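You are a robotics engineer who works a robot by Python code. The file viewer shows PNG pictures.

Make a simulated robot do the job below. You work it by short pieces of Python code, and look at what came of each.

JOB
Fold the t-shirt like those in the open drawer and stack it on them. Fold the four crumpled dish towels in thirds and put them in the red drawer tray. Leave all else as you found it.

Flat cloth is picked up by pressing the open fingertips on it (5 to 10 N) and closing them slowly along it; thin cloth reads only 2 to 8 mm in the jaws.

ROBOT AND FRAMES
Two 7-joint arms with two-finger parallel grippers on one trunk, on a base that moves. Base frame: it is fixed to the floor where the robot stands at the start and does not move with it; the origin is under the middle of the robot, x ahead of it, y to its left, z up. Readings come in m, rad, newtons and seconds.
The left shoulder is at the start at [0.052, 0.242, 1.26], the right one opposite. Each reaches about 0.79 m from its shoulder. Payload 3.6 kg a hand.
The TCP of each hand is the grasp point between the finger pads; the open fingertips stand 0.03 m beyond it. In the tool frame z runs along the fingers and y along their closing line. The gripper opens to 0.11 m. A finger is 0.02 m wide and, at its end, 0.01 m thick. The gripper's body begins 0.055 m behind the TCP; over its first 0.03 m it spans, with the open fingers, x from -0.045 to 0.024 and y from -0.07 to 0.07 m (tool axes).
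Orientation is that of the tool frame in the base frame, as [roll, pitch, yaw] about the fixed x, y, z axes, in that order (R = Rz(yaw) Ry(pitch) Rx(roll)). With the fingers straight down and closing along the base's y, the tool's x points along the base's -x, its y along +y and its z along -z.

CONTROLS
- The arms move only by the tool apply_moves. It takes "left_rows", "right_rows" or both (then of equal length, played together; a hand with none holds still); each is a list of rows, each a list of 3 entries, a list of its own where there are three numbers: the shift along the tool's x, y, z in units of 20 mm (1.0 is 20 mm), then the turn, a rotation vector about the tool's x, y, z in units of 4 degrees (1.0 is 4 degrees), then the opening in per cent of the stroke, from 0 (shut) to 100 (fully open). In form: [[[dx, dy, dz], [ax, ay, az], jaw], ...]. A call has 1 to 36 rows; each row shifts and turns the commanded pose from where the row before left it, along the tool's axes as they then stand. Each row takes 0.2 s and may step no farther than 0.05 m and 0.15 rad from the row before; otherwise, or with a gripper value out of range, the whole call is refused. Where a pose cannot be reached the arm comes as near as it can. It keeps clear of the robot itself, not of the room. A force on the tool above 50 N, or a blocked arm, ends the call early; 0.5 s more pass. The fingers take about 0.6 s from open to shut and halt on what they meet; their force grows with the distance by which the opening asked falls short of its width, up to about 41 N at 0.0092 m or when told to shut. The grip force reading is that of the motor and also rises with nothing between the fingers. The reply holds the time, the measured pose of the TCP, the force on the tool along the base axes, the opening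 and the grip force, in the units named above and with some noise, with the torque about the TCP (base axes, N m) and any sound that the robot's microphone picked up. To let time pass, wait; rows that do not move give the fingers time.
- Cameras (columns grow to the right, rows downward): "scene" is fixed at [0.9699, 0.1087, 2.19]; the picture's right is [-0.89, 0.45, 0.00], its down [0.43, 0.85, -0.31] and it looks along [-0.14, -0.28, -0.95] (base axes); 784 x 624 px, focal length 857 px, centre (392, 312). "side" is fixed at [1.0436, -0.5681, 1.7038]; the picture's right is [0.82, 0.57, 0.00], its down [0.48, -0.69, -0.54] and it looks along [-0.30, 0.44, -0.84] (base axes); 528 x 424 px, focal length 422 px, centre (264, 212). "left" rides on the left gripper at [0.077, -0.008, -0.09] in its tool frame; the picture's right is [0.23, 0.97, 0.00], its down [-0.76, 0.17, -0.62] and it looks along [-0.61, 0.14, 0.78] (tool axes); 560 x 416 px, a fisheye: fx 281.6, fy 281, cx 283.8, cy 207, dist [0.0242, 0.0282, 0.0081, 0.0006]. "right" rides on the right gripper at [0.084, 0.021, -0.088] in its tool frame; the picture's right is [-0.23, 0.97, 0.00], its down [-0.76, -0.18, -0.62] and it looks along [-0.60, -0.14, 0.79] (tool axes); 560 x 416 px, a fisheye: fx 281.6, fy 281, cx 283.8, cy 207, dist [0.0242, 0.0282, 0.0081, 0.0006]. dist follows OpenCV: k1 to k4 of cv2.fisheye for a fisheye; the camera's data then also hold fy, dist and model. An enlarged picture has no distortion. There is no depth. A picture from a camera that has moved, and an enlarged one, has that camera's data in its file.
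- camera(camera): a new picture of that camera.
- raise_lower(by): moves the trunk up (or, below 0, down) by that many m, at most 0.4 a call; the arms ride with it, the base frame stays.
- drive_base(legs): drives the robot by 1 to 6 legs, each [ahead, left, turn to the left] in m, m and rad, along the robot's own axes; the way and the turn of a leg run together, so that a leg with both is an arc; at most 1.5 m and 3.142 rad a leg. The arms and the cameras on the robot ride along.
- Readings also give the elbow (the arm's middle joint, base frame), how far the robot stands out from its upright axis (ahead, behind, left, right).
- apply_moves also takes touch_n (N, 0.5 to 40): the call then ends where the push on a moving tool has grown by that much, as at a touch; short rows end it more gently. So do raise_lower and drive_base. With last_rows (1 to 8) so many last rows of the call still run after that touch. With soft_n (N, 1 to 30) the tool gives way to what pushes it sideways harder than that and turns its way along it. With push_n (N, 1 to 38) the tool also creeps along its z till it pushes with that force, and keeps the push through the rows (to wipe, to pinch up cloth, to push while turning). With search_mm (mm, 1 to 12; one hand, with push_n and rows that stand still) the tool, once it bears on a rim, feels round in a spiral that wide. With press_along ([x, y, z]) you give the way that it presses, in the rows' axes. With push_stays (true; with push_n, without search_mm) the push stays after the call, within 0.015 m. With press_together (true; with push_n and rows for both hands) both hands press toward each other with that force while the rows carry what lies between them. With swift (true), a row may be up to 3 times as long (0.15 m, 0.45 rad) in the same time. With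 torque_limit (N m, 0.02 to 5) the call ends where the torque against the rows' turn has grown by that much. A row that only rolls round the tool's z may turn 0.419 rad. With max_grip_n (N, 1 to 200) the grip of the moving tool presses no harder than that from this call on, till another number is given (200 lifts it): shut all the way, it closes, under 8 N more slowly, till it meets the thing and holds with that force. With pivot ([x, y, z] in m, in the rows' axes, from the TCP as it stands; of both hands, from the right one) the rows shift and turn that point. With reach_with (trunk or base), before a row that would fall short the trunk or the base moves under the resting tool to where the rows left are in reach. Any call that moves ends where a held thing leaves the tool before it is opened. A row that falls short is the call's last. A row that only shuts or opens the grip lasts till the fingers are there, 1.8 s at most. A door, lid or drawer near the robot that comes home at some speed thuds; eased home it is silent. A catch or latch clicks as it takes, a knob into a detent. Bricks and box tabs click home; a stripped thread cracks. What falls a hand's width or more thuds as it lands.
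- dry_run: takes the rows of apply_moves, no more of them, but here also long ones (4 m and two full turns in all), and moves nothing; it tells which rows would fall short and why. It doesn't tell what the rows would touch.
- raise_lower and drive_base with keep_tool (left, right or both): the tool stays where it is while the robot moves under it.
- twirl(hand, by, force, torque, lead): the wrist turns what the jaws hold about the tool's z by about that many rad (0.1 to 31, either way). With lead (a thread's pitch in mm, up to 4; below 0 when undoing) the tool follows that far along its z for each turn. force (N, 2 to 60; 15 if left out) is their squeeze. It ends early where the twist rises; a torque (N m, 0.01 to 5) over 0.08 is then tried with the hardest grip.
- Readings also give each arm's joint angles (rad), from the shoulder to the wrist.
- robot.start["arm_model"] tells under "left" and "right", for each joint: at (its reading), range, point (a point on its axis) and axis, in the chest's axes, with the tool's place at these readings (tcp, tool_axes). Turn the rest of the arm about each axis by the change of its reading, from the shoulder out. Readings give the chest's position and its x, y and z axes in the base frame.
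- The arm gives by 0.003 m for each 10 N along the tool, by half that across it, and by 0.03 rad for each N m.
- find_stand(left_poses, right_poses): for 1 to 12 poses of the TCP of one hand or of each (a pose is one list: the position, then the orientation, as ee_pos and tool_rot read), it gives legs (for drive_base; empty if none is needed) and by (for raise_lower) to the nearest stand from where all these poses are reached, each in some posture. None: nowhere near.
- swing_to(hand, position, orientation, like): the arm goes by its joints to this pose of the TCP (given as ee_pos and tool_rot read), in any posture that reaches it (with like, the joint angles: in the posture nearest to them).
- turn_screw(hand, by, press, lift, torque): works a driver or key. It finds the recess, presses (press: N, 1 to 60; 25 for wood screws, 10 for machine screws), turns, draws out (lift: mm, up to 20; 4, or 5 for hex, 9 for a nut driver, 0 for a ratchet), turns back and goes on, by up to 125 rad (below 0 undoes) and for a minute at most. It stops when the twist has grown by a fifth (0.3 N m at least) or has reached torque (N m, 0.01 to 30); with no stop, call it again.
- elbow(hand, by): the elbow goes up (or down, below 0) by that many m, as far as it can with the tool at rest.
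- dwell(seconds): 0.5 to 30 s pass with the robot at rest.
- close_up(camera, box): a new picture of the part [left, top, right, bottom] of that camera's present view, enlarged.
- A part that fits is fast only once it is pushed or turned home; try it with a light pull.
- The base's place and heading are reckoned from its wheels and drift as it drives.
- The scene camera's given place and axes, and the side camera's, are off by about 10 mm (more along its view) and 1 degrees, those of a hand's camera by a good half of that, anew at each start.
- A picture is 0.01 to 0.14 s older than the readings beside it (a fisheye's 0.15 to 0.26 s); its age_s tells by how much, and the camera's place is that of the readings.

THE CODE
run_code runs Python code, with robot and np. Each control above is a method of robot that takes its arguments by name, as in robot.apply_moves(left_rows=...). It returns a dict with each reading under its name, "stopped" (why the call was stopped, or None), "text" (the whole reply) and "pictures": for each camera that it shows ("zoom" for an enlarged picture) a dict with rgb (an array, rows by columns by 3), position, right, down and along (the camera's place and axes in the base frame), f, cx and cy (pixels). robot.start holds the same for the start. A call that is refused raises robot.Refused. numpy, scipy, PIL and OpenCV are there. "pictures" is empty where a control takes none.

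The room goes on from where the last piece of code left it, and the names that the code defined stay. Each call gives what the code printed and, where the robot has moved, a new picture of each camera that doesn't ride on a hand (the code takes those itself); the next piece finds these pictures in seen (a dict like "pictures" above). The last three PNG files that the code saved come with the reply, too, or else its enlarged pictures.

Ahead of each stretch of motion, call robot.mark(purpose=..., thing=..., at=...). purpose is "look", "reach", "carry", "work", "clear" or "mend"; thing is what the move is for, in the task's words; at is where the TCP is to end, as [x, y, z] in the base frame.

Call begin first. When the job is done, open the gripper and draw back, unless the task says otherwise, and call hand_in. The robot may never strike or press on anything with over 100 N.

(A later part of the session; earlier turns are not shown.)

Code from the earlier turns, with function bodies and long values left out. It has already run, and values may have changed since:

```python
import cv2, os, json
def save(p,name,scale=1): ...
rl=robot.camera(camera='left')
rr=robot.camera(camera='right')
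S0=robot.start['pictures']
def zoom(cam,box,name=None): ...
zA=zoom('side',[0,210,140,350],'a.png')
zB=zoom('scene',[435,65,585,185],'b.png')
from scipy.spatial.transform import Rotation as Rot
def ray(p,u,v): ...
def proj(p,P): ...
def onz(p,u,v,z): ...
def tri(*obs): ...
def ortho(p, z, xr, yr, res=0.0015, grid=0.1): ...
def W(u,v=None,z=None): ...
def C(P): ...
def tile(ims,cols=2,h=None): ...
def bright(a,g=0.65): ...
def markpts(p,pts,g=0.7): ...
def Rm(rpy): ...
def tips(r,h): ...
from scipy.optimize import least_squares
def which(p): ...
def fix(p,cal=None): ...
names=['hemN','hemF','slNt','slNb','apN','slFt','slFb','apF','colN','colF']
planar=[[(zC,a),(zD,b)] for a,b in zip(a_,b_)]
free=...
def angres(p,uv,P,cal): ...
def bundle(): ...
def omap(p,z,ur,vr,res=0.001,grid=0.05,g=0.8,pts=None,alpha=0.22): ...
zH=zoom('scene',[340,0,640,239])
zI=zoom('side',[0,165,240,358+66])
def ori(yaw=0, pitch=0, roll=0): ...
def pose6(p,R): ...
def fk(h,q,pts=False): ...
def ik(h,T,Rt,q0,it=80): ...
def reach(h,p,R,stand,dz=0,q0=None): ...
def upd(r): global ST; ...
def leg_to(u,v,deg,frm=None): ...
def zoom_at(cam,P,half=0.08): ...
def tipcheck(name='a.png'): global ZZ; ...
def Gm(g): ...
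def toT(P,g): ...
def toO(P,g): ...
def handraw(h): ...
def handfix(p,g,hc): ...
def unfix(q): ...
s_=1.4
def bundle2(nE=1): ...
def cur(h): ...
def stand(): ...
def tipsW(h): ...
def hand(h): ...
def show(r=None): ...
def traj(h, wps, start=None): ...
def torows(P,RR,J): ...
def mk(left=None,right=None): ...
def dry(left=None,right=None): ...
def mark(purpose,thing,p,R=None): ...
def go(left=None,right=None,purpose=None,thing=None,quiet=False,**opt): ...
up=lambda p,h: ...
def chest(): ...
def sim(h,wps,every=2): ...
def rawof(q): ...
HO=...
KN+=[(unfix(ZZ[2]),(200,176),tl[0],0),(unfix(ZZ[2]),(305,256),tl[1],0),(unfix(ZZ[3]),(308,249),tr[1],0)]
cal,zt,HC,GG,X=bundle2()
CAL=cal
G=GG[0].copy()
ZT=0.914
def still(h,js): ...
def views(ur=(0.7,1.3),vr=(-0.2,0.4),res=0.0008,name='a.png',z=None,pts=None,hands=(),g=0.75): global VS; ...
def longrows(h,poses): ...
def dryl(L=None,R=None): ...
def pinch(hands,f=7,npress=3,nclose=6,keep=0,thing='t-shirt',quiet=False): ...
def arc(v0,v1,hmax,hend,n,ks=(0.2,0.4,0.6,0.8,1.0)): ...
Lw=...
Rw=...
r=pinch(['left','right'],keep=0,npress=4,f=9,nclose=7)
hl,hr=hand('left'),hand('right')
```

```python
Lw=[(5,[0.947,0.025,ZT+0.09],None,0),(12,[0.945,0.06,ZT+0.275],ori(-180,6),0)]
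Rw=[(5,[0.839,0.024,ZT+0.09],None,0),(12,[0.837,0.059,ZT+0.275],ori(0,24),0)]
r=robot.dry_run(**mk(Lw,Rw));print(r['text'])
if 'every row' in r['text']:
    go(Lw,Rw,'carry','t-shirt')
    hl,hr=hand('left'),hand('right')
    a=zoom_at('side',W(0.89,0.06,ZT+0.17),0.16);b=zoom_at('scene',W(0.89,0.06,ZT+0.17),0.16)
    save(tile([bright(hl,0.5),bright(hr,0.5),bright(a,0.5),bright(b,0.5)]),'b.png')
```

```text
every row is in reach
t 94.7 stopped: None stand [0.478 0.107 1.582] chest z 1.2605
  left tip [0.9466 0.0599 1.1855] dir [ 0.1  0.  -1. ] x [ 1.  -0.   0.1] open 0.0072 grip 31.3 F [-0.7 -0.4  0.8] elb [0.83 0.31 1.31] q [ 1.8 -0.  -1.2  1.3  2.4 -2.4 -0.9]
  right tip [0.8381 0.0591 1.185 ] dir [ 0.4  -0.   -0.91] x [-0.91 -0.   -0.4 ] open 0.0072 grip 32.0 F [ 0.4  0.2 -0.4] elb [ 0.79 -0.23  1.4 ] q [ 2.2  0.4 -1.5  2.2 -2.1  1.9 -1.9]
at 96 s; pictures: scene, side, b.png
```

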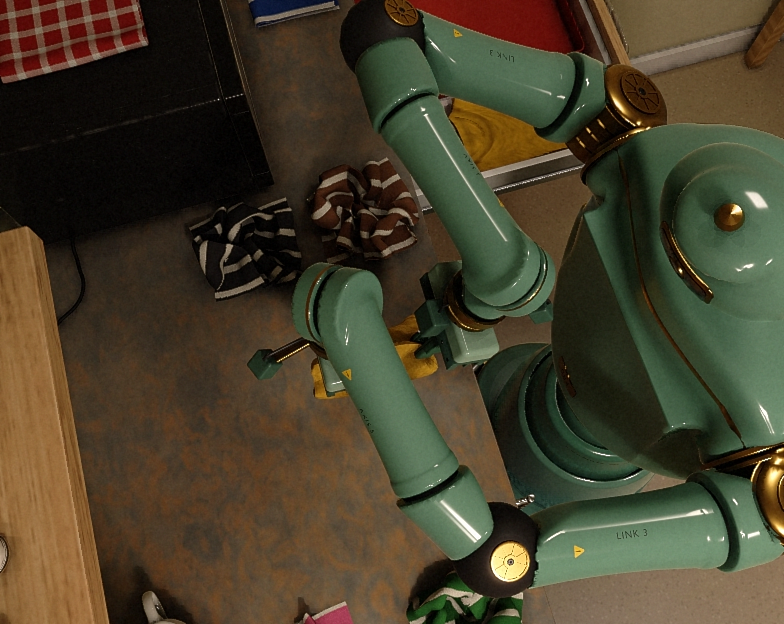

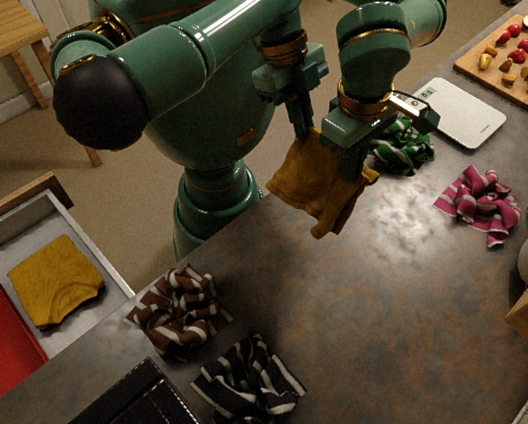

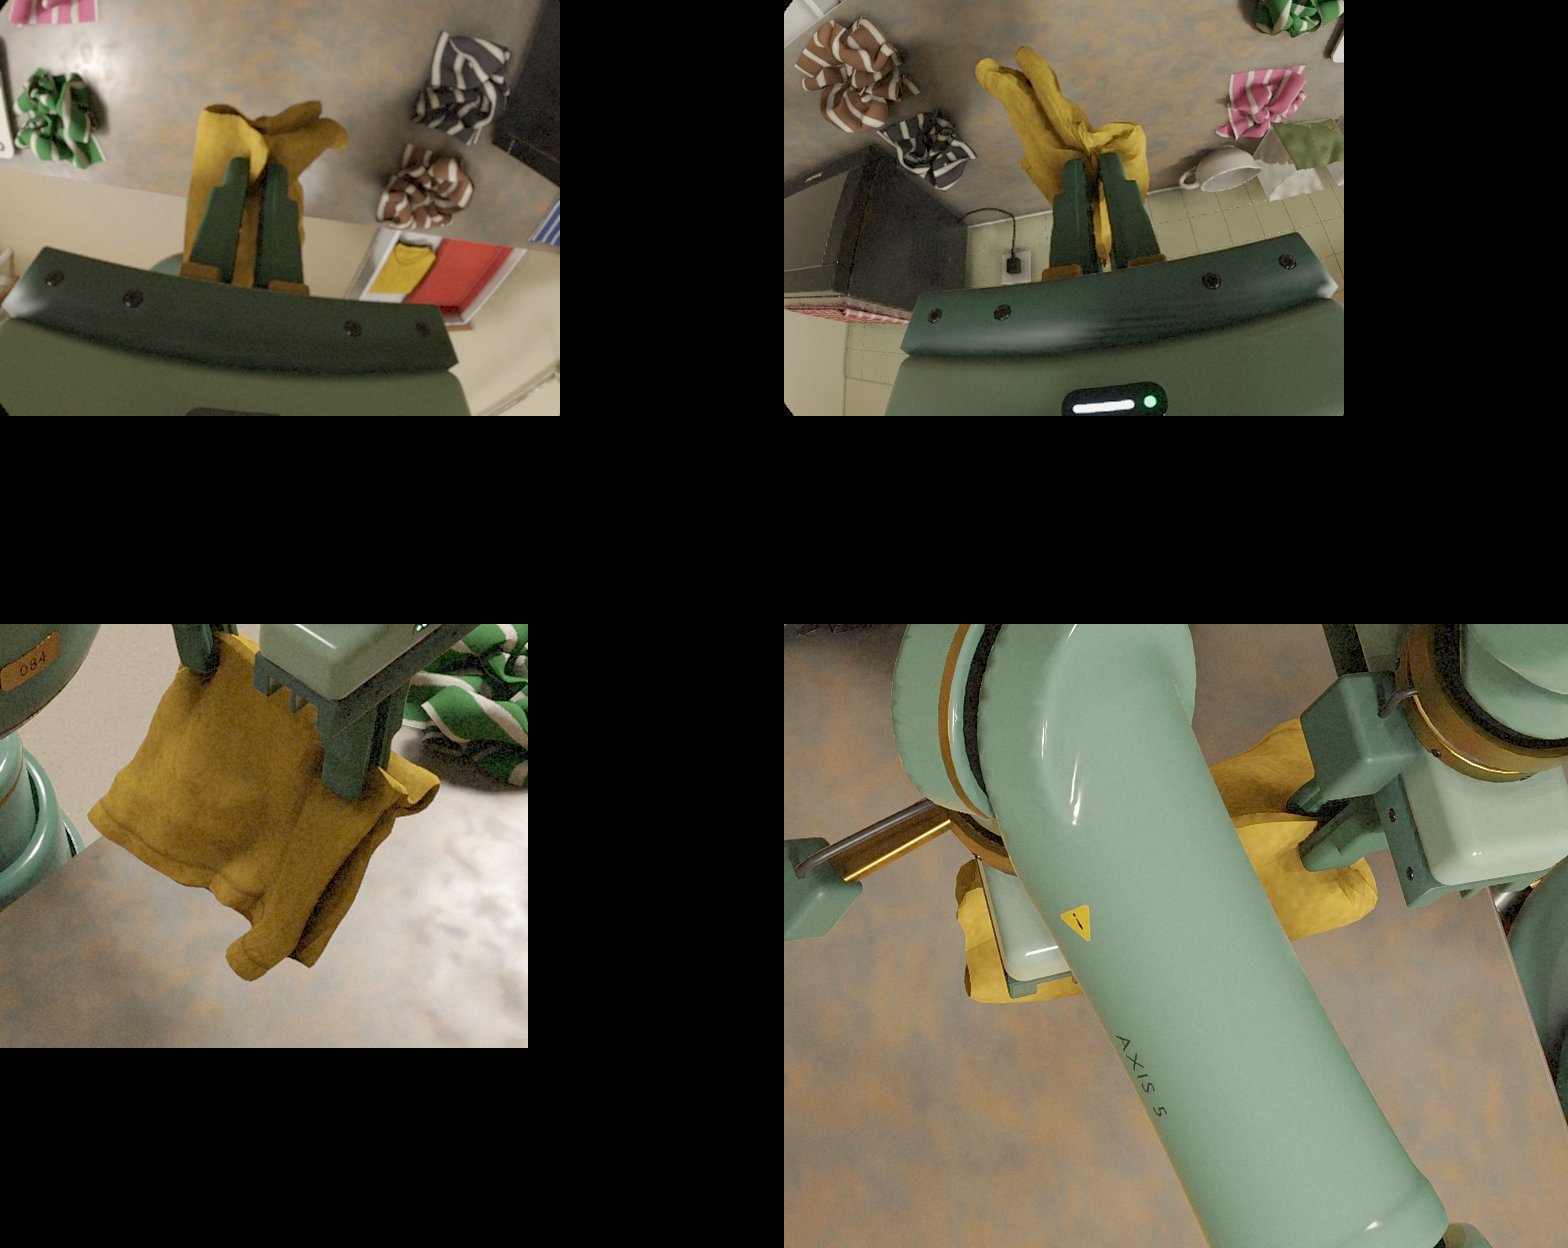

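```python
def rel(u,v,z,ub=0.43,vb=0.006): return [0.478+(vb-v),0.107+(u-ub),z]
for rl_ in (15,25):
    L=[(rel(0.66,-0.462,0.96),ori(-180,4,rl_)),(rel(0.66,-0.462,0.915),ori(-180,4,rl_)),(rel(0.56,-0.462,0.86),ori(-180,2,rl_)),(rel(0.485,-0.462,0.815),ori(-180,0,rl_)),(rel(0.42,-0.462,0.82),ori(-180,0,10))]
    R=[(rel(0.66,-0.354,0.96),ori(0,20,rl_)),(rel(0.66,-0.354,0.915),ori(0,20,rl_)),(rel(0.56,-0.354,0.86),ori(0,18,rl_)),(rel(0.485,-0.354,0.815),ori(0,16,rl_)),(rel(0.42,-0.354,0.82),ori(0,16,10))]
    dryl(L,R)
```

```text
every row is in reach
right hand would fall short: row 4 (row 4: joint 5 at its end (1 is at the shoulder); short by 0.02 m and 0.0 rad; another posture of the arm reaches the last pose)
at 97 s; pictures: scene, side
```

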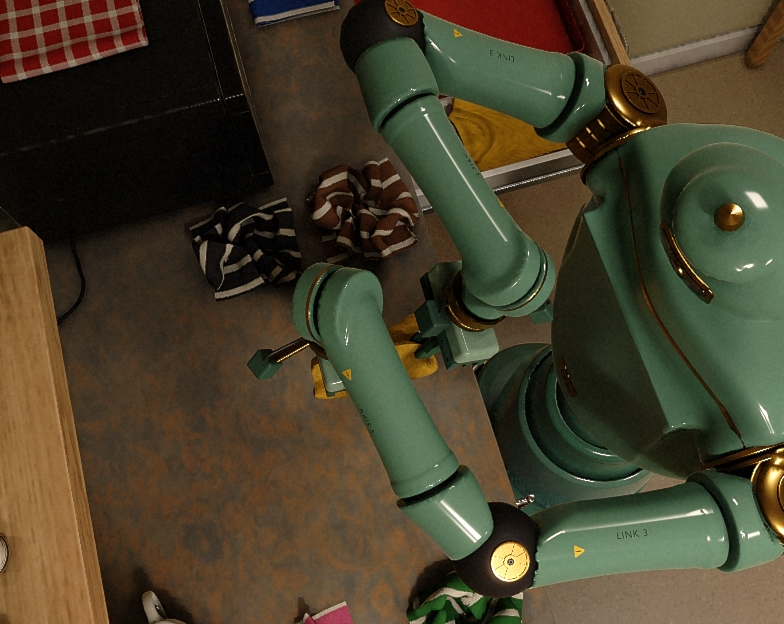

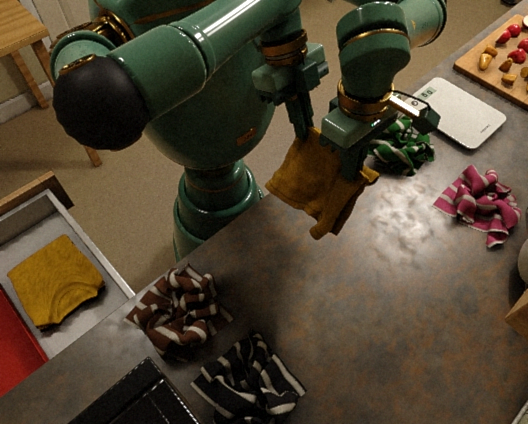

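```python
def leg_to(u,v,deg,frm=None):
    u0,v0,d0=frm or stand(); dt=np.radians(deg-d0)
    d=Rot.from_euler('z',-np.radians(d0)).apply([u-u0,v-v0,0])[:2]
    if abs(dt)>1e-6:
        M=np.array([[np.sin(dt),np.cos(dt)-1],[1-np.cos(dt),np.sin(dt)]])/dt; d=np.linalg.solve(M,d)
    return [float(d[0]),float(d[1]),float(dt)]
legs=[leg_to(0.405,0.10,-4),leg_to(0.42,0.025,-90,(0.405,0.10,-4))]; print(legs)
mark('carry','t-shirt',[0.37,-0.34,1.185])
r=upd(robot.drive_base(legs=legs)); show(r)
hl,hr=handraw('left'),handraw('right')
save(tile([bright(hl,0.55),bright(hr,0.55)]),'b.png',1.4)
tipcheck()
```

```text
[[-0.0732449734990658, -0.008859478735627813, -0.09742636111076278], [0.0716176501079399, -0.044214813090301876, -1.5009831567151235]]
t 101.7 stopped: None stand [  0.416   0.03  -94.675] chest z 1.2605
  left tip [ 0.3217 -0.434   1.1857] dir [-0.01 -0.1  -0.99] x [-0.11 -0.99  0.1 ] open 0.0064 grip 28.7 F [-0.1  0.5  0.8] elb [ 0.58 -0.35  1.31] q [ 1.8 -0.  -1.2  1.3  2.4 -2.4 -0.9]
  right tip [ 0.3327 -0.3266  1.1852] dir [-0.05 -0.4  -0.91] x [ 0.1   0.91 -0.4 ] open 0.0064 grip 28.9 F [ 0.1 -0.1 -0.2] elb [ 0.04 -0.26  1.4 ] q [ 2.2  0.4 -1.5  2.2 -2.1  1.9 -1.9]
at 102 s; pictures: scene, side, b.png, a.png
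```

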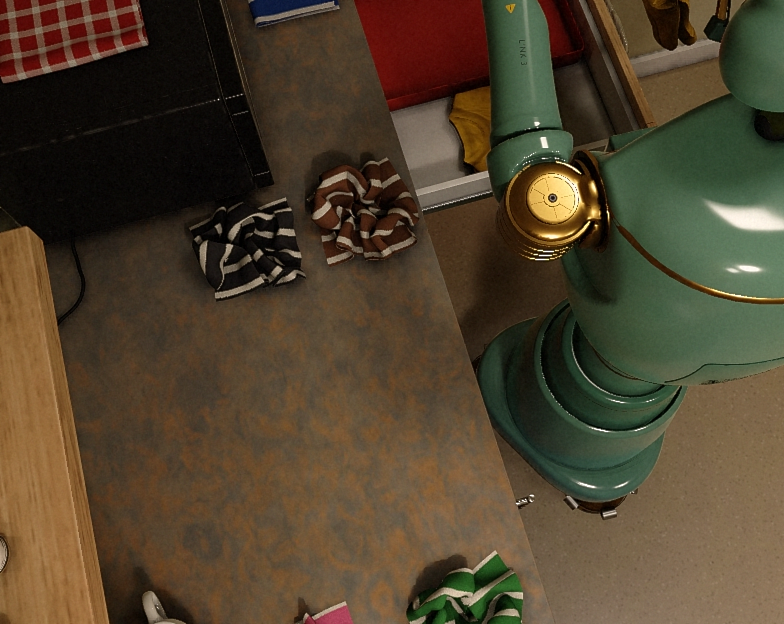

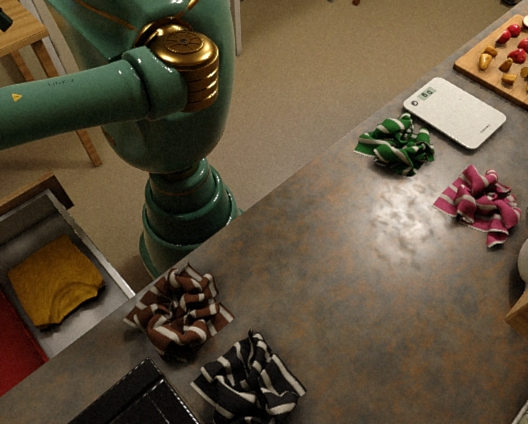

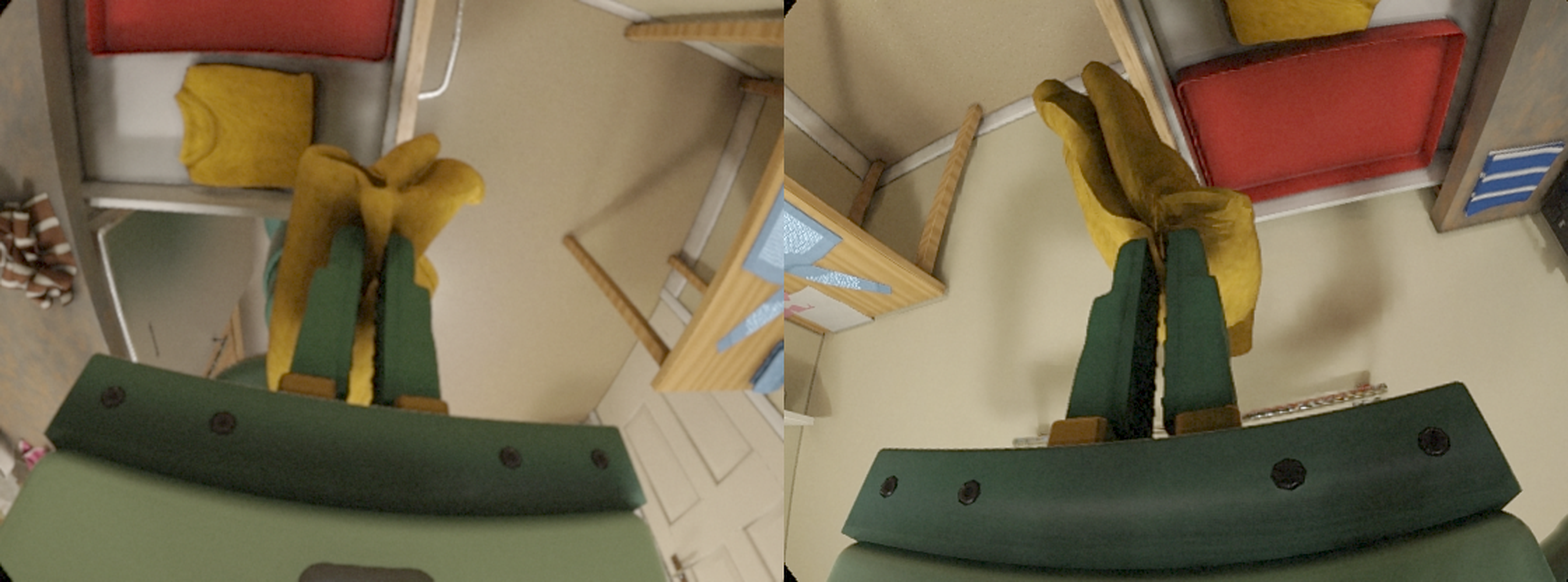

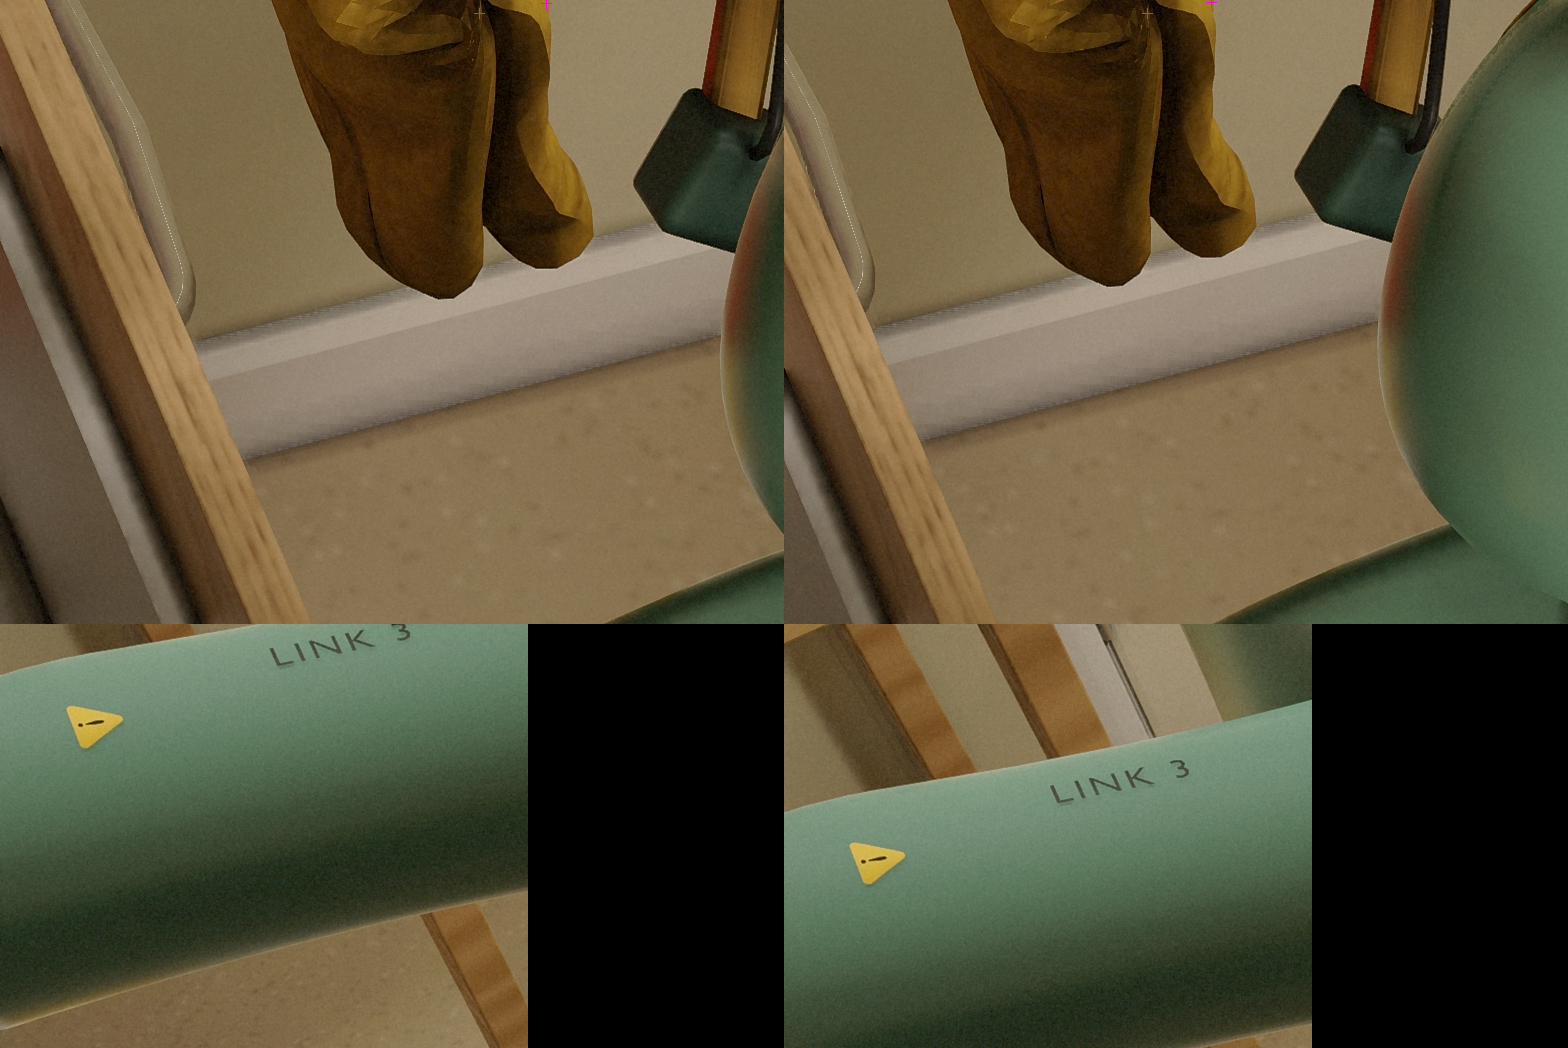

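```python
LM={n:C(P) for n,P in zip(['shelf','c1','c2','st1','st2'],X[10:])};print(LM)
pts=list(LM.values())[1:]
save(tile([omap(p,0.795,(0.25,0.85),(-0.9,-0.25),0.001,pts=pts,g=0.6) for p in (handfix(hl,G,HC),handfix(hr,G,HC),zH,zI)]),'b.png')
```

```text
{'shelf': array([ 1.1964, -0.1092,  1.387 ]), 'c1': array([ 0.6219, -0.4563,  0.7948]), 'c2': array([ 0.6204, -0.3622,  0.7914]), 'st1': array([ 0.4306, -0.4905,  0.791 ]), 'st2': array([ 0.4257, -0.3335,  0.7942])}
at 102 s; pictures: b.png
```

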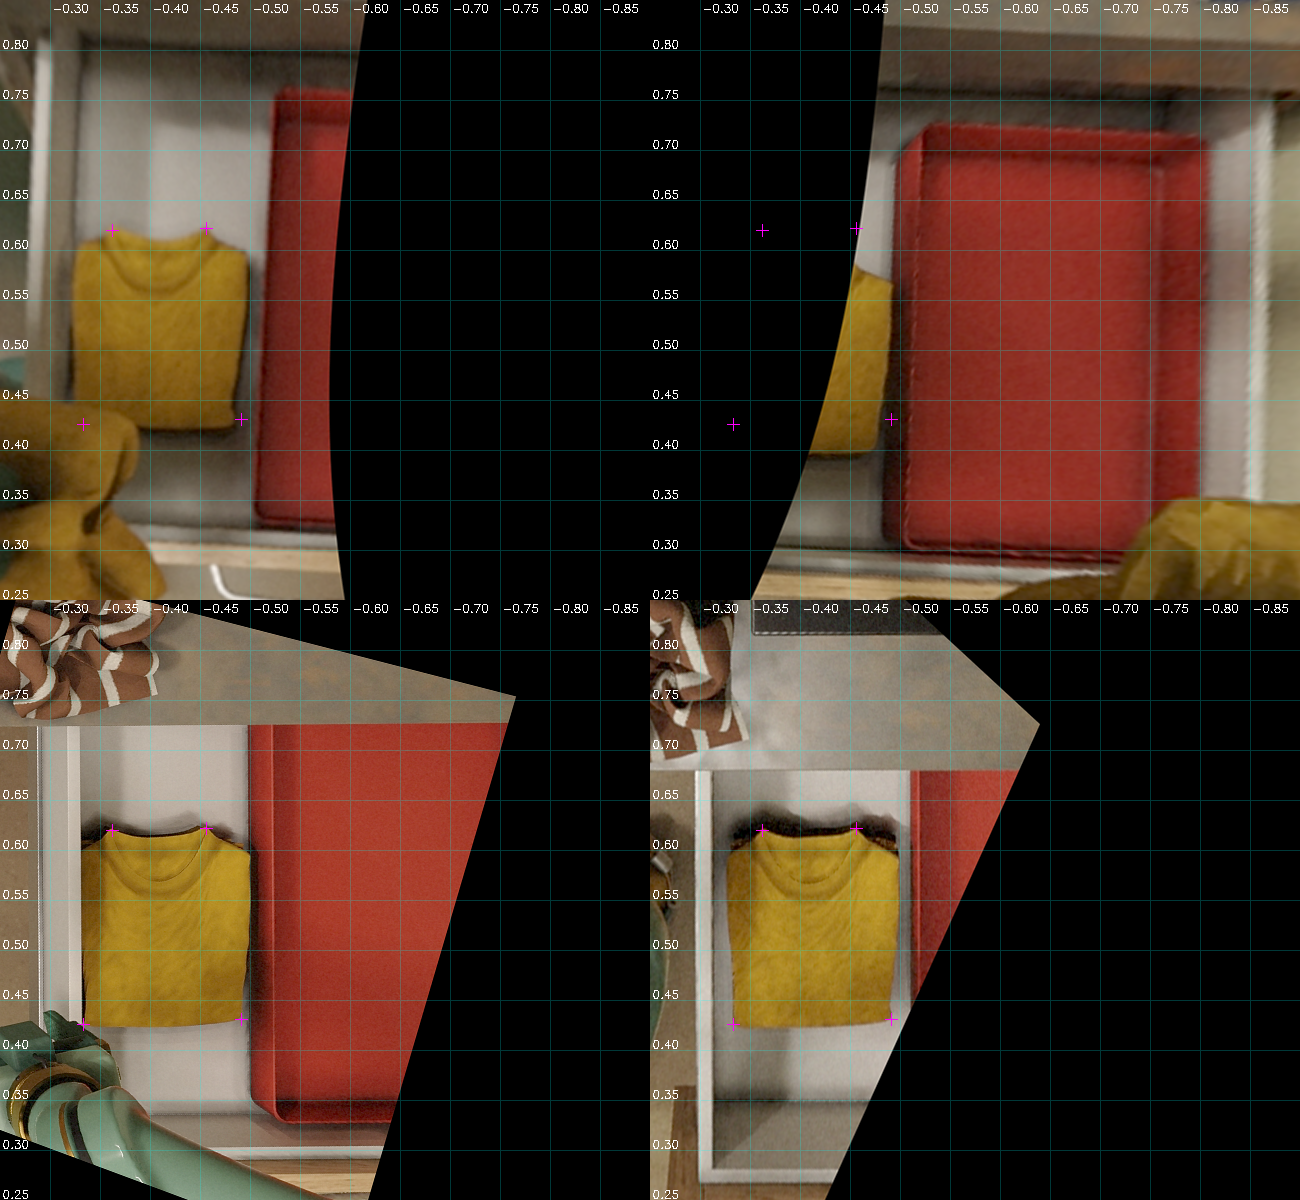

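```python
def toolcam(p,hc):
    # camera in the tool frame
    q=handfix(p,np.zeros(3),hc); Rt=p['tool']; t=p['tcp']; o=dict(q)
    o['position']=Rt.T@(q['position']-t)
    for a in('right','down','along'): o[a]=Rt.T@q[a]
    return o
Z0={'left':np.zeros(6),'right':np.zeros(6)}
ims=[]
for p0,h in((rl['pictures']['left'],'left'),(rr['pictures']['right'],'right')):
    p=dict(p0);p['hand']=h;p['tool']=Rm(robot.start[h+'_tool_rot']);p['tcp']=np.array(robot.start[h+'_ee_pos'])
    im=cv2.resize(bright(p,0.5),None,fx=2.8,fy=2.8,interpolation=cv2.INTER_CUBIC)
    for hc,col in((Z0,(255,0,0)),(HC,(0,255,255))):
        tc=toolcam(p,hc)
        for s in(-1,1):
            for x,y,z in((0.01,0.055,0.03),(-0.01,0.055,0.03),(0.01,0.065,0.03),(0.01,0.055,-0.02),(-0.01,0.055,-0.02)):
                q=(proj(tc,[x,s*y,z])+0.0)*2.8; cv2.circle(im,(int(q[0]),int(q[1])),3,col,-1)
    ims.append(im[330:900])
save(tile(ims,1),'b.png')
```

```text
at 102 s; pictures: b.png
```

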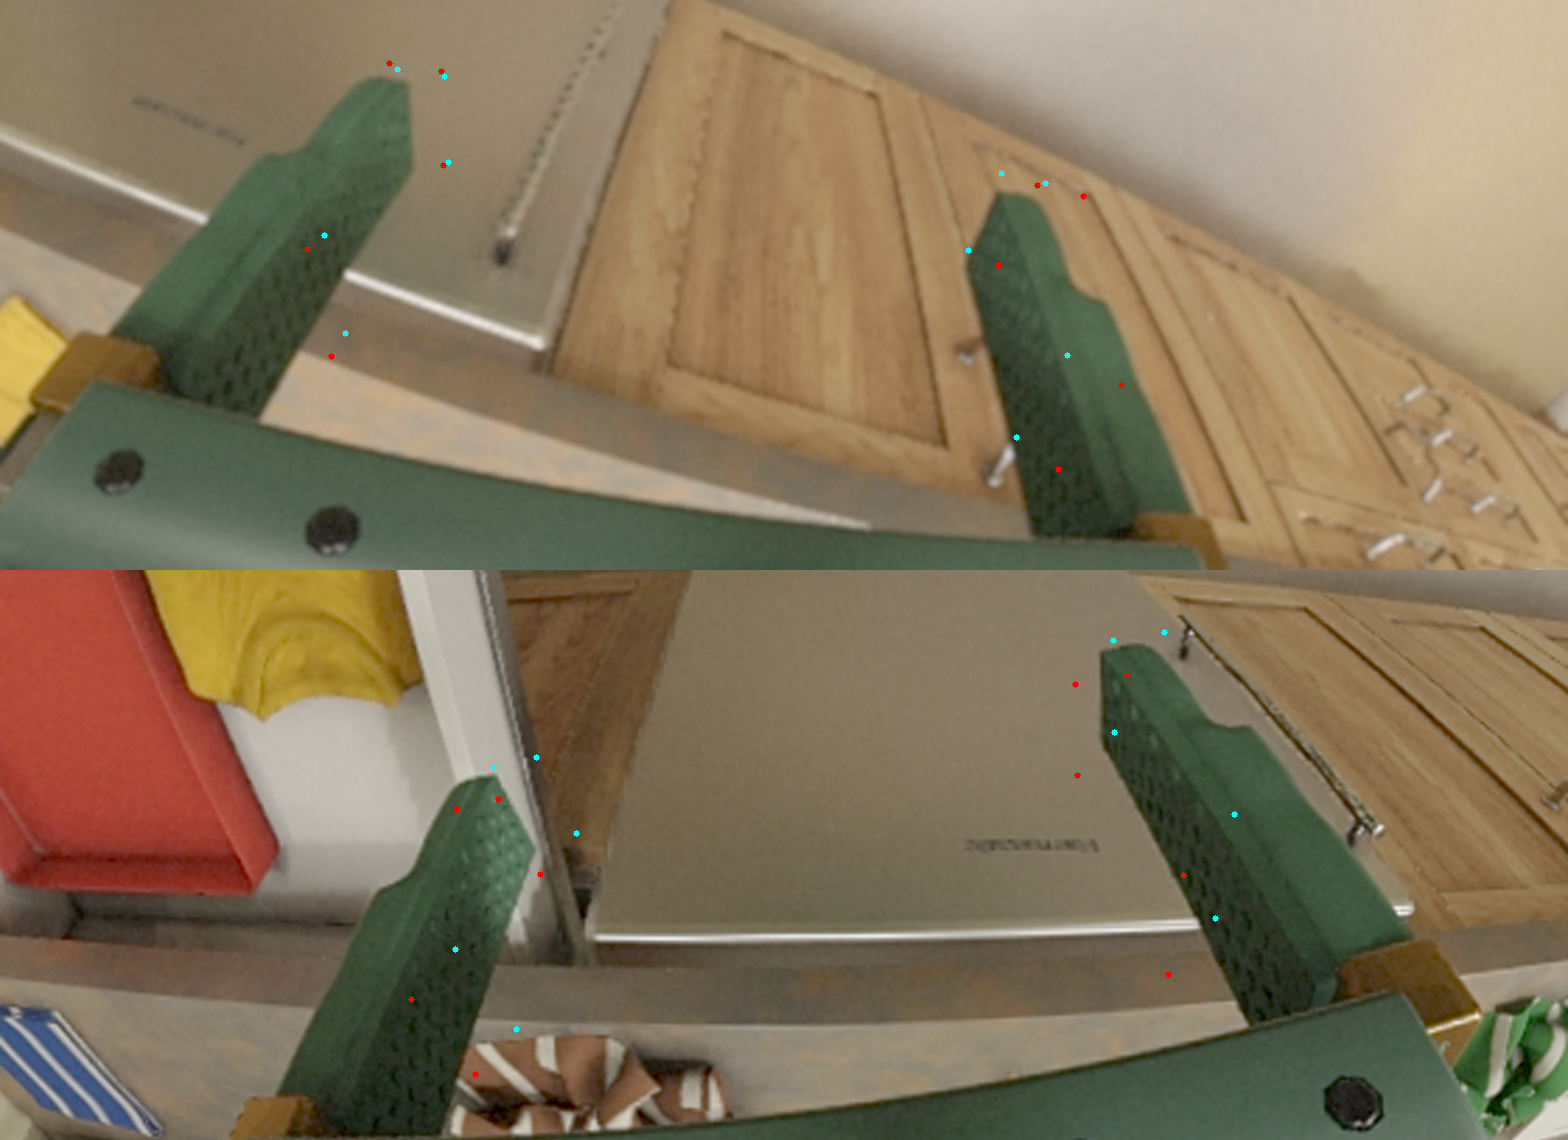

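```python
FT={'left':[((0.01,-0.055,0.03),(408,413)),((-0.01,-0.055,0.03),(412,490)),((0.01,0.055,0.03),(999,524)),((-0.01,0.055,0.03),(967,592))],
    'right':[((0.01,-0.055,0.03),(494,537)),((-0.01,-0.055,0.03),(533,613)),((0.01,0.055,0.03),(1102,412)),((-0.01,0.055,0.03),(1102,500))]}
P0={}
for p0,h in((rl['pictures']['left'],'left'),(rr['pictures']['right'],'right')):
    p=dict(p0);p['hand']=h;p['tool']=Rm(robot.start[h+'_tool_rot']);p['tcp']=np.array(robot.start[h+'_ee_pos']);P0[h]=p
free+= [[(zH,(634,125))],[]]   # tray corners 15,16
free+= [[],[]]
XI=list(X)+[W(0.335,-0.51,0.81),W(0.745,-0.51,0.81),W(0.745,-0.79,0.81),W(0.6,-0.49,0.79)]
HO+=[(hl,(174/s_,96/s_),11,1),(hl,(179/s_,157/s_),12,1),(hl,(314/s_,73/s_),13,1),(hr,(452/s_,43/s_),13,1),(hl,(392/s_,59/s_),15,1),(hr,(393/s_,68/s_),15,1),(hl,(88/s_,54/s_),16,1),(hr,(671/s_,19/s_),16,1),(hr,(660/s_,170/s_),17,1),(hr,(582/s_,25/s_),18,1),(hl,(190/s_,66/s_),18,1)]
free[8]=[(zB,(110,150)),(zA,(106,351))]
def bundle3(nE):
    ims=[];
    for p,_,_,_ in HO:
        if not any(p is q for q in ims): ims.append(p)
    idx=[[p is q for q in ims].index(True) for p,_,_,_ in HO]; nI=len(ims)
    x0=np.r_[CAL['scene'],CAL['side'],ZT,np.zeros(12),np.tile(G,nE),np.zeros(6*nI),np.ravel(XI)]
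    def un(x):
        a=25+3*nE;b=a+6*nI
        return {'scene':x[:6],'side':x[6:12]},x[12],{'left':x[13:19],'right':x[19:25]},x[25:a].reshape(-1,3),x[a:b].reshape(-1,6),x[b:].reshape(-1,3)
    def res(x):
        cal,zt,hc,Gs,E,X=un(x);r=[]
        for c in cal:
            t=cal[c][:3];al=S0[c]['along'];r+=[(t-al*(t@al))/0.008,[t@al/0.015],cal[c][3:]/0.014]
        for h in hc:
            r+=[hc[h][:3]/0.005,hc[h][3:]/0.008]; tc=toolcam(P0[h],hc)
            for P,uv in FT[h]: r.append((proj(tc,P)-np.array(uv)/2.8)/1.5)
        r.append(Gs/np.array([0.03,0.03,0.04])); r.append(E/np.array([.0025]*3+[.005]*3))
        for p,uv,P,e in KN:
            P=P if e is None else toT(P,Gs[e]); r.append(angres(p,uv,P,cal)*np.linalg.norm(P-p['position'])/0.0035)
        for i,o in enumerate(planar+free):
            for p,uv in o: r.append(angres(p,uv,X[i],cal)/(0.0008 if i<len(planar) else 0.002))
            if i<len(planar): r.append([(X[i,2]-zt)/0.001])
        for (p,uv,i,e),k in zip(HO,idx):
            hh={p['hand']:hc[p['hand']]+E[k]}; r.append((proj(handfix(p,Gs[e],hh),X[i])-uv)/1.5)
        r.append([(0.9135-zt)/0.002,(X[15,2]-X[16,2])/0.002,(X[17,2]-X[16,2])/0.002])
        return np.concatenate([np.ravel(a) for a in r])
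    s=least_squares(res,x0); print('chi2',2*s.cost,len(s.fun)-len(x0)); return un(s.x)
cal,zt,hc,GG,E,X=bundle3(2); print(cal,zt,hc,GG,E,sep='\n')
for n,P in zip(names+['shelf','c1','c2','st1','st2','tr_a','tr_b','tr_c','sh'],X): print(n,C(P))
```

```text
chi2 187.34250319589754 115
{'scene': array([-0.004 , -0.0012,  0.0182,  0.0027, -0.0209, -0.0229]), 'side': array([-0.0065, -0.0046,  0.011 ,  0.0088, -0.0064, -0.0035])}
0.9118747257713675
{'left': array([ 0.0035,  0.0065, -0.0008, -0.0042, -0.0051,  0.0065]), 'right': array([-0.0068, -0.0043,  0.0025, -0.0046, -0.0051,  0.0012])}
[[ 0.0012 -0.0017  0.0071]
 [-0.0087 -0.0073  0.0591]]
[[ 0.0033 -0.0022 -0.0035  0.0044 -0.0004  0.0073]
 [-0.0023 -0.0005 -0.0027  0.0018 -0.0013  0.0003]
 [ 0.0013 -0.0009 -0.0007 -0.0008  0.0005  0.0001]
 [ 0.0058 -0.0023 -0.0017  0.0038  0.0036  0.0011]
 [-0.0003  0.0001  0.0026 -0.0053  0.0001  0.0007]
 [-0.0017  0.0001 -0.0036 -0.0047 -0.0048 -0.0004]]
hemN [0.8815 0.2826 0.9116]
hemF [1.1846 0.2747 0.9107]
slNt [ 0.7821 -0.0169  0.9119]
slNb [0.8375 0.0676 0.9124]
apN [0.8725 0.0505 0.9121]
slFt [ 1.2666 -0.0288  0.9113]
slFb [1.215 0.058 0.913]
apF [1.1795 0.0452 0.9124]
colN [ 0.9702 -0.1229  0.912 ]
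colF [ 1.0752 -0.126   0.9109]
shelf [ 1.1915 -0.1086  1.3822]
c1 [ 0.6183 -0.4523  0.7909]
c2 [ 0.6162 -0.3598  0.7854]
st1 [ 0.4252 -0.4891  0.7846]
st2 [ 0.4232 -0.3304  0.791 ]
tr_a [ 0.3332 -0.5188  0.7831]
tr_b [ 0.753  -0.5114  0.7831]
tr_c [ 0.8163 -0.8486  0.7831]
sh [ 0.593  -0.493   0.7976]
at 102 s; pictures: none, as the robot has not moved
```

```python
CAL=cal;HC=hc;G=GG[1].copy();ZT=0.9125;XI=list(X)
show()
LM={n:C(P) for n,P in zip(['shelf','c1','c2','st1','st2'],X[10:])};pts=list(LM.values())[1:]
save(tile([omap(p,0.79,(0.25,0.85),(-0.9,-0.25),0.001,pts=pts,g=0.6) for p in (handfix(hl,G,HC),handfix(hr,G,HC))]),'b.png')
def ori2(yaw,pitch,roll,head=-90):
    return Rot.from_euler('z',np.radians(head)).as_matrix()@ori(yaw,pitch,roll)
VC=-0.407
Lw=[(7,[0.52,VC-0.055,1.09],ori2(-180,6,8),0),(16,[0.655,VC-0.0555,0.965],ori2(-180,6,15),0)]
Rw=[(7,[0.52,VC+0.055,1.09],ori2(0,22,8),0),(16,[0.655,VC+0.0555,0.965],ori2(0,20,15),0)]
r=robot.dry_run(**mk(Lw,Rw));print(r['text'])
if 'every row' in r['text']:
    go(Lw,Rw,'carry','t-shirt')
    hl,hr=hand('left'),hand('right')
    a=zoom_at('side',W(0.6,-0.41,0.86),0.16);b=zoom_at('scene',W(0.6,-0.41,0.86),0.16)
    PP=[W(p) for p in pts]+tipsW('left')+tipsW('right')
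    save(tile([markpts(p,PP,0.5) for p in(hl,hr,a,b)]),'a.png')
```

```text
t 101.7 stopped: None stand [  0.406   0.018 -91.824] chest z 1.2605
  left tip [ 0.3347 -0.4509  1.1857] dir [-0.01 -0.1  -0.99] x [-0.06 -0.99  0.1 ] open 0.0064 grip 28.7 F [-0.1  0.5  0.8] elb [ 0.58 -0.35  1.31] q [ 1.8 -0.  -1.2  1.3  2.4 -2.4 -0.9]
  right tip [ 0.3404 -0.3431  1.1852] dir [-0.03 -0.4  -0.91] x [ 0.05  0.91 -0.4 ] open 0.0064 grip 28.9 F [ 0.1 -0.1 -0.2] elb [ 0.04 -0.26  1.4 ] q [ 2.2  0.4 -1.5  2.2 -2.1  1.9 -1.9]
every row is in reach
t 105.9 stopped: None stand [  0.406   0.018 -91.824] chest z 1.2606
  left tip [ 0.6552 -0.4624  0.9655] dir [ 0.26 -0.11 -0.96] x [-0.01 -0.99  0.11] open 0.0064 grip 27.8 F [-0.3  1.   1. ] elb [ 0.82 -0.29  1.16] q [ 1.2  0.8 -1.3  1.9  1.9 -2.3 -1.3]
  right tip [ 0.654  -0.3515  0.9647] dir [ 0.25 -0.34 -0.91] x [ 0.04  0.94 -0.34] open 0.006 grip 28.6 F [-0.1 -0.5 -0.3] elb [ 0.29 -0.27  1.16] q [ 1.3 -0.4 -1.6  1.3 -2.9  1.7 -1.9]
at 107 s; pictures: scene, side, b.png, a.png
```

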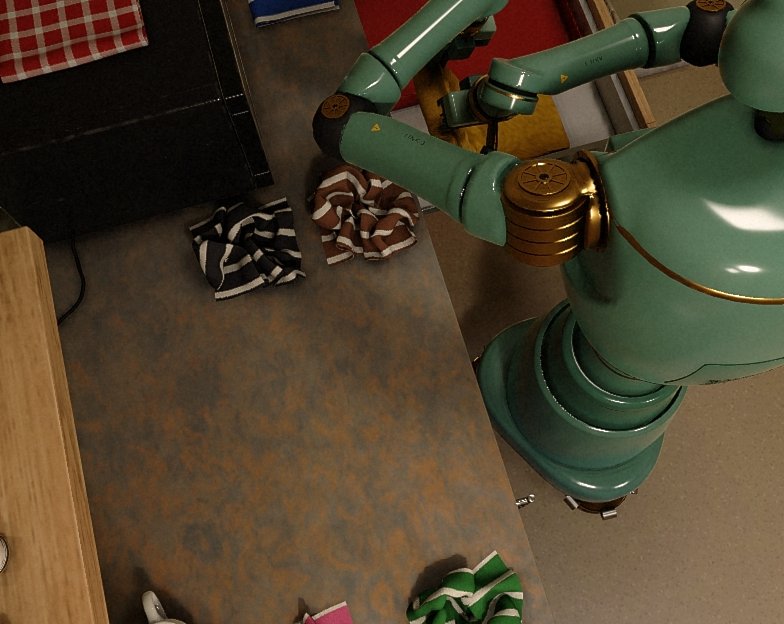

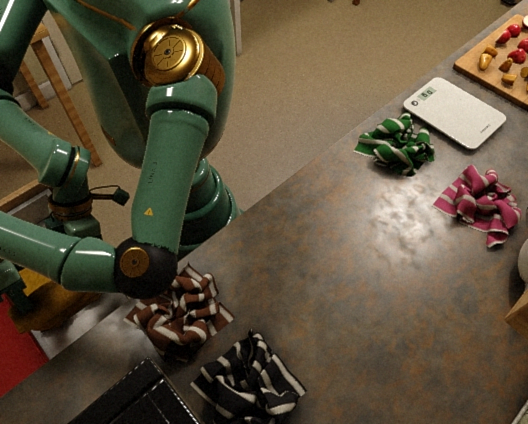

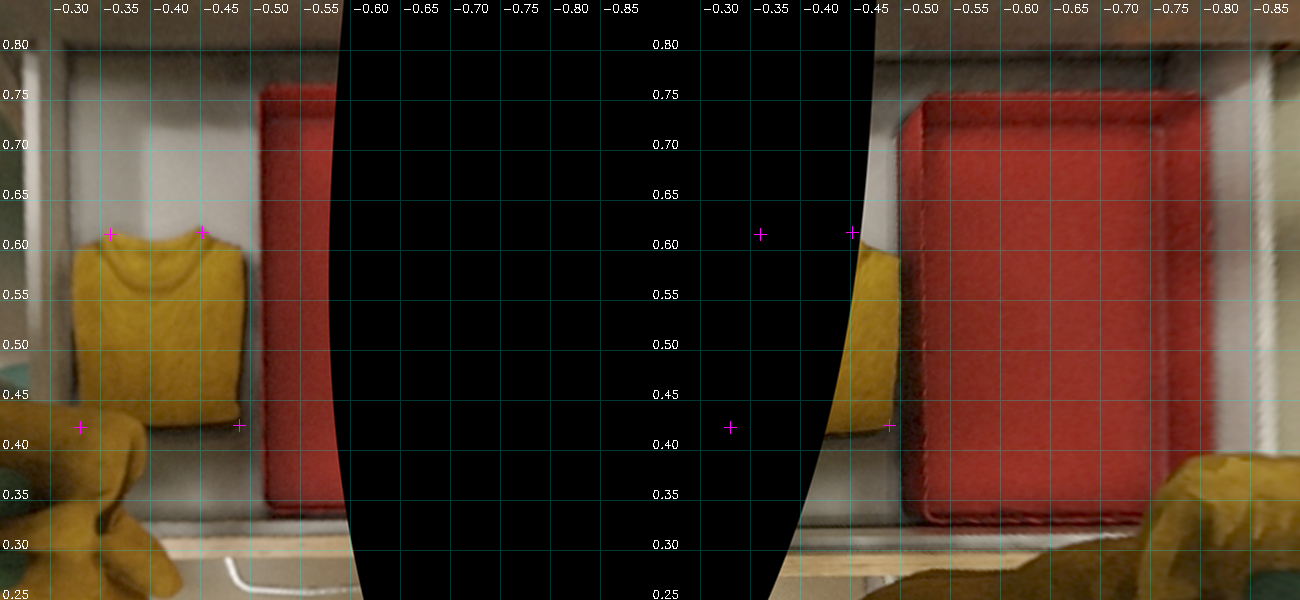

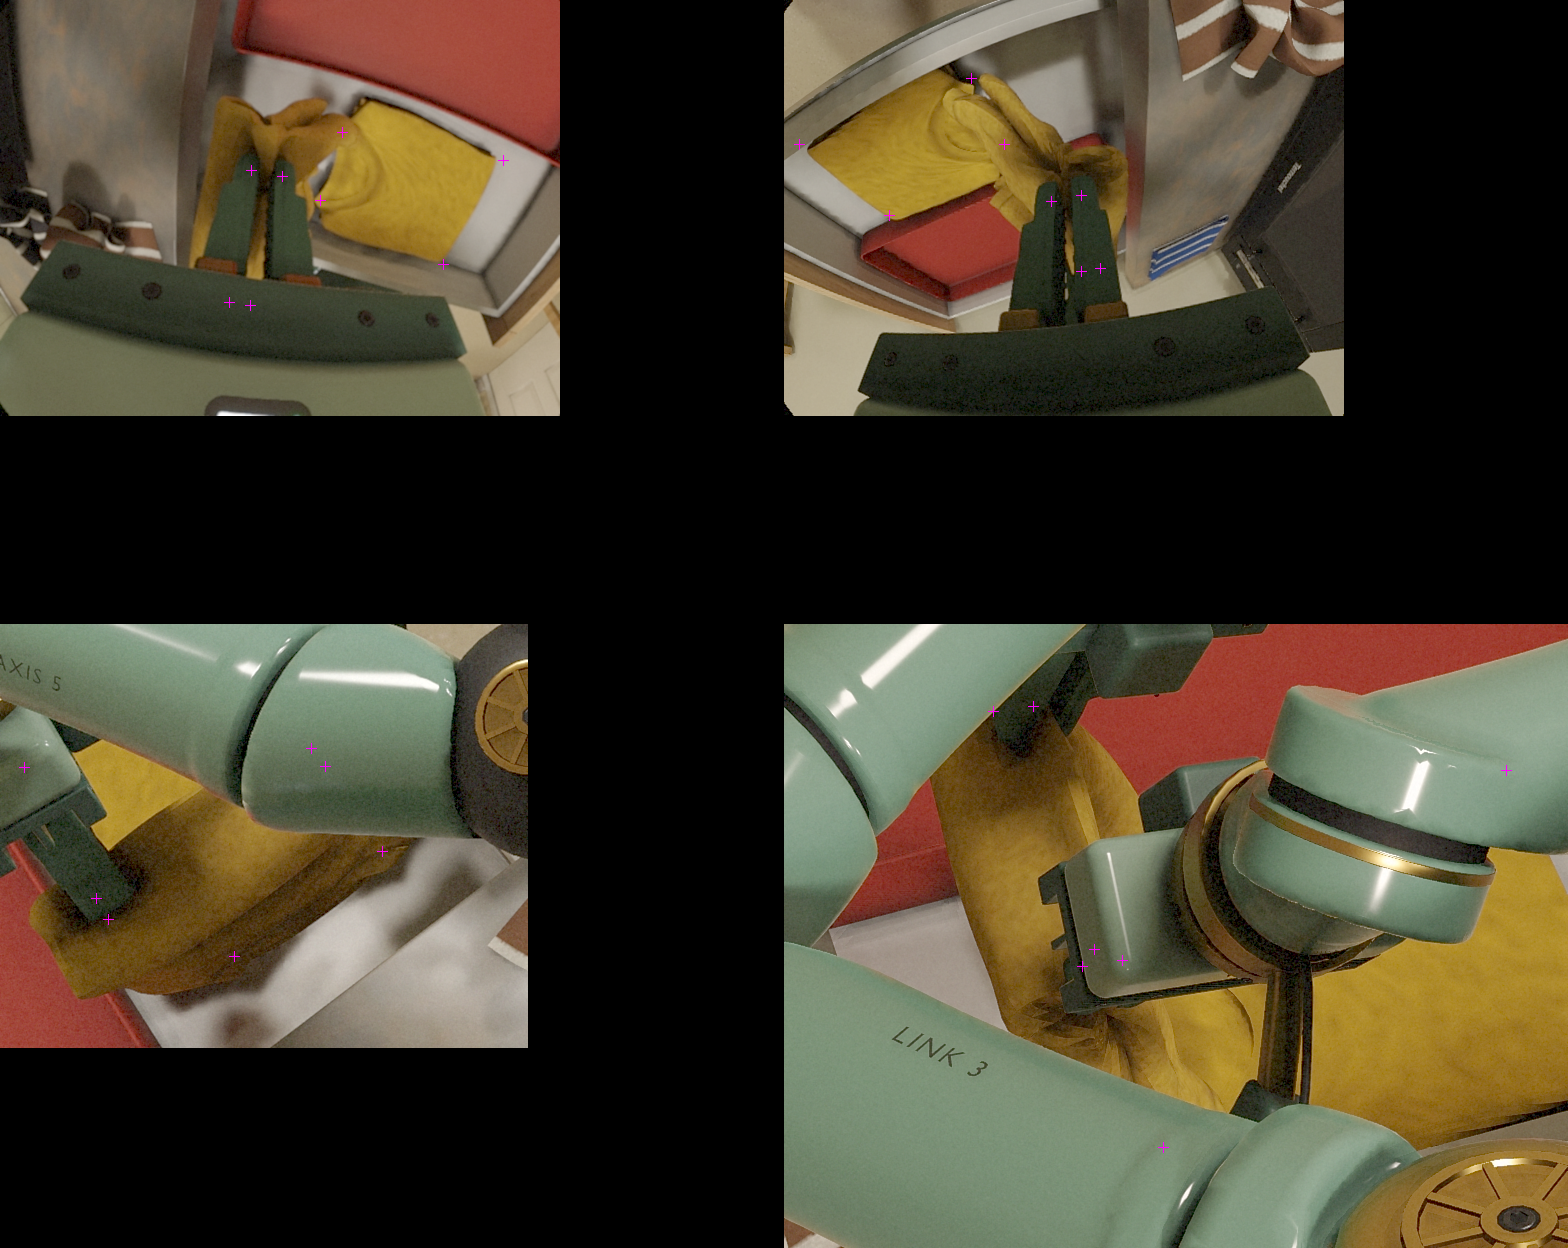

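```python
save(tile([cv2.resize(bright(p,0.55)[40:320,y0:y0+330],None,fx=2.4,fy=2.4,interpolation=cv2.INTER_CUBIC) for p,y0 in((hl,190),(hr,10))]),'a.png')
save(tile([omap(p,0.79,(0.35,0.8),(-0.6,-0.25),0.0007,pts=pts,g=0.6) for p in (hl,hr)]),'b.png')
print('st1',C(tri((hl,496,157),(hr,894-784,220))[0]),tri((hl,496,157),(hr,894-784,220))[1])
print('st2',C(tri((hl,441,263),(hr,808-784,149))[0]),tri((hl,441,263),(hr,808-784,149))[1])
```

```text
st1 [ 0.4378 -0.4897  0.7951] [0.004, 0.004]
st2 [ 0.4335 -0.3372  0.7997] [0.0003, 0.0003]
at 107 s; pictures: a.png, b.png
```

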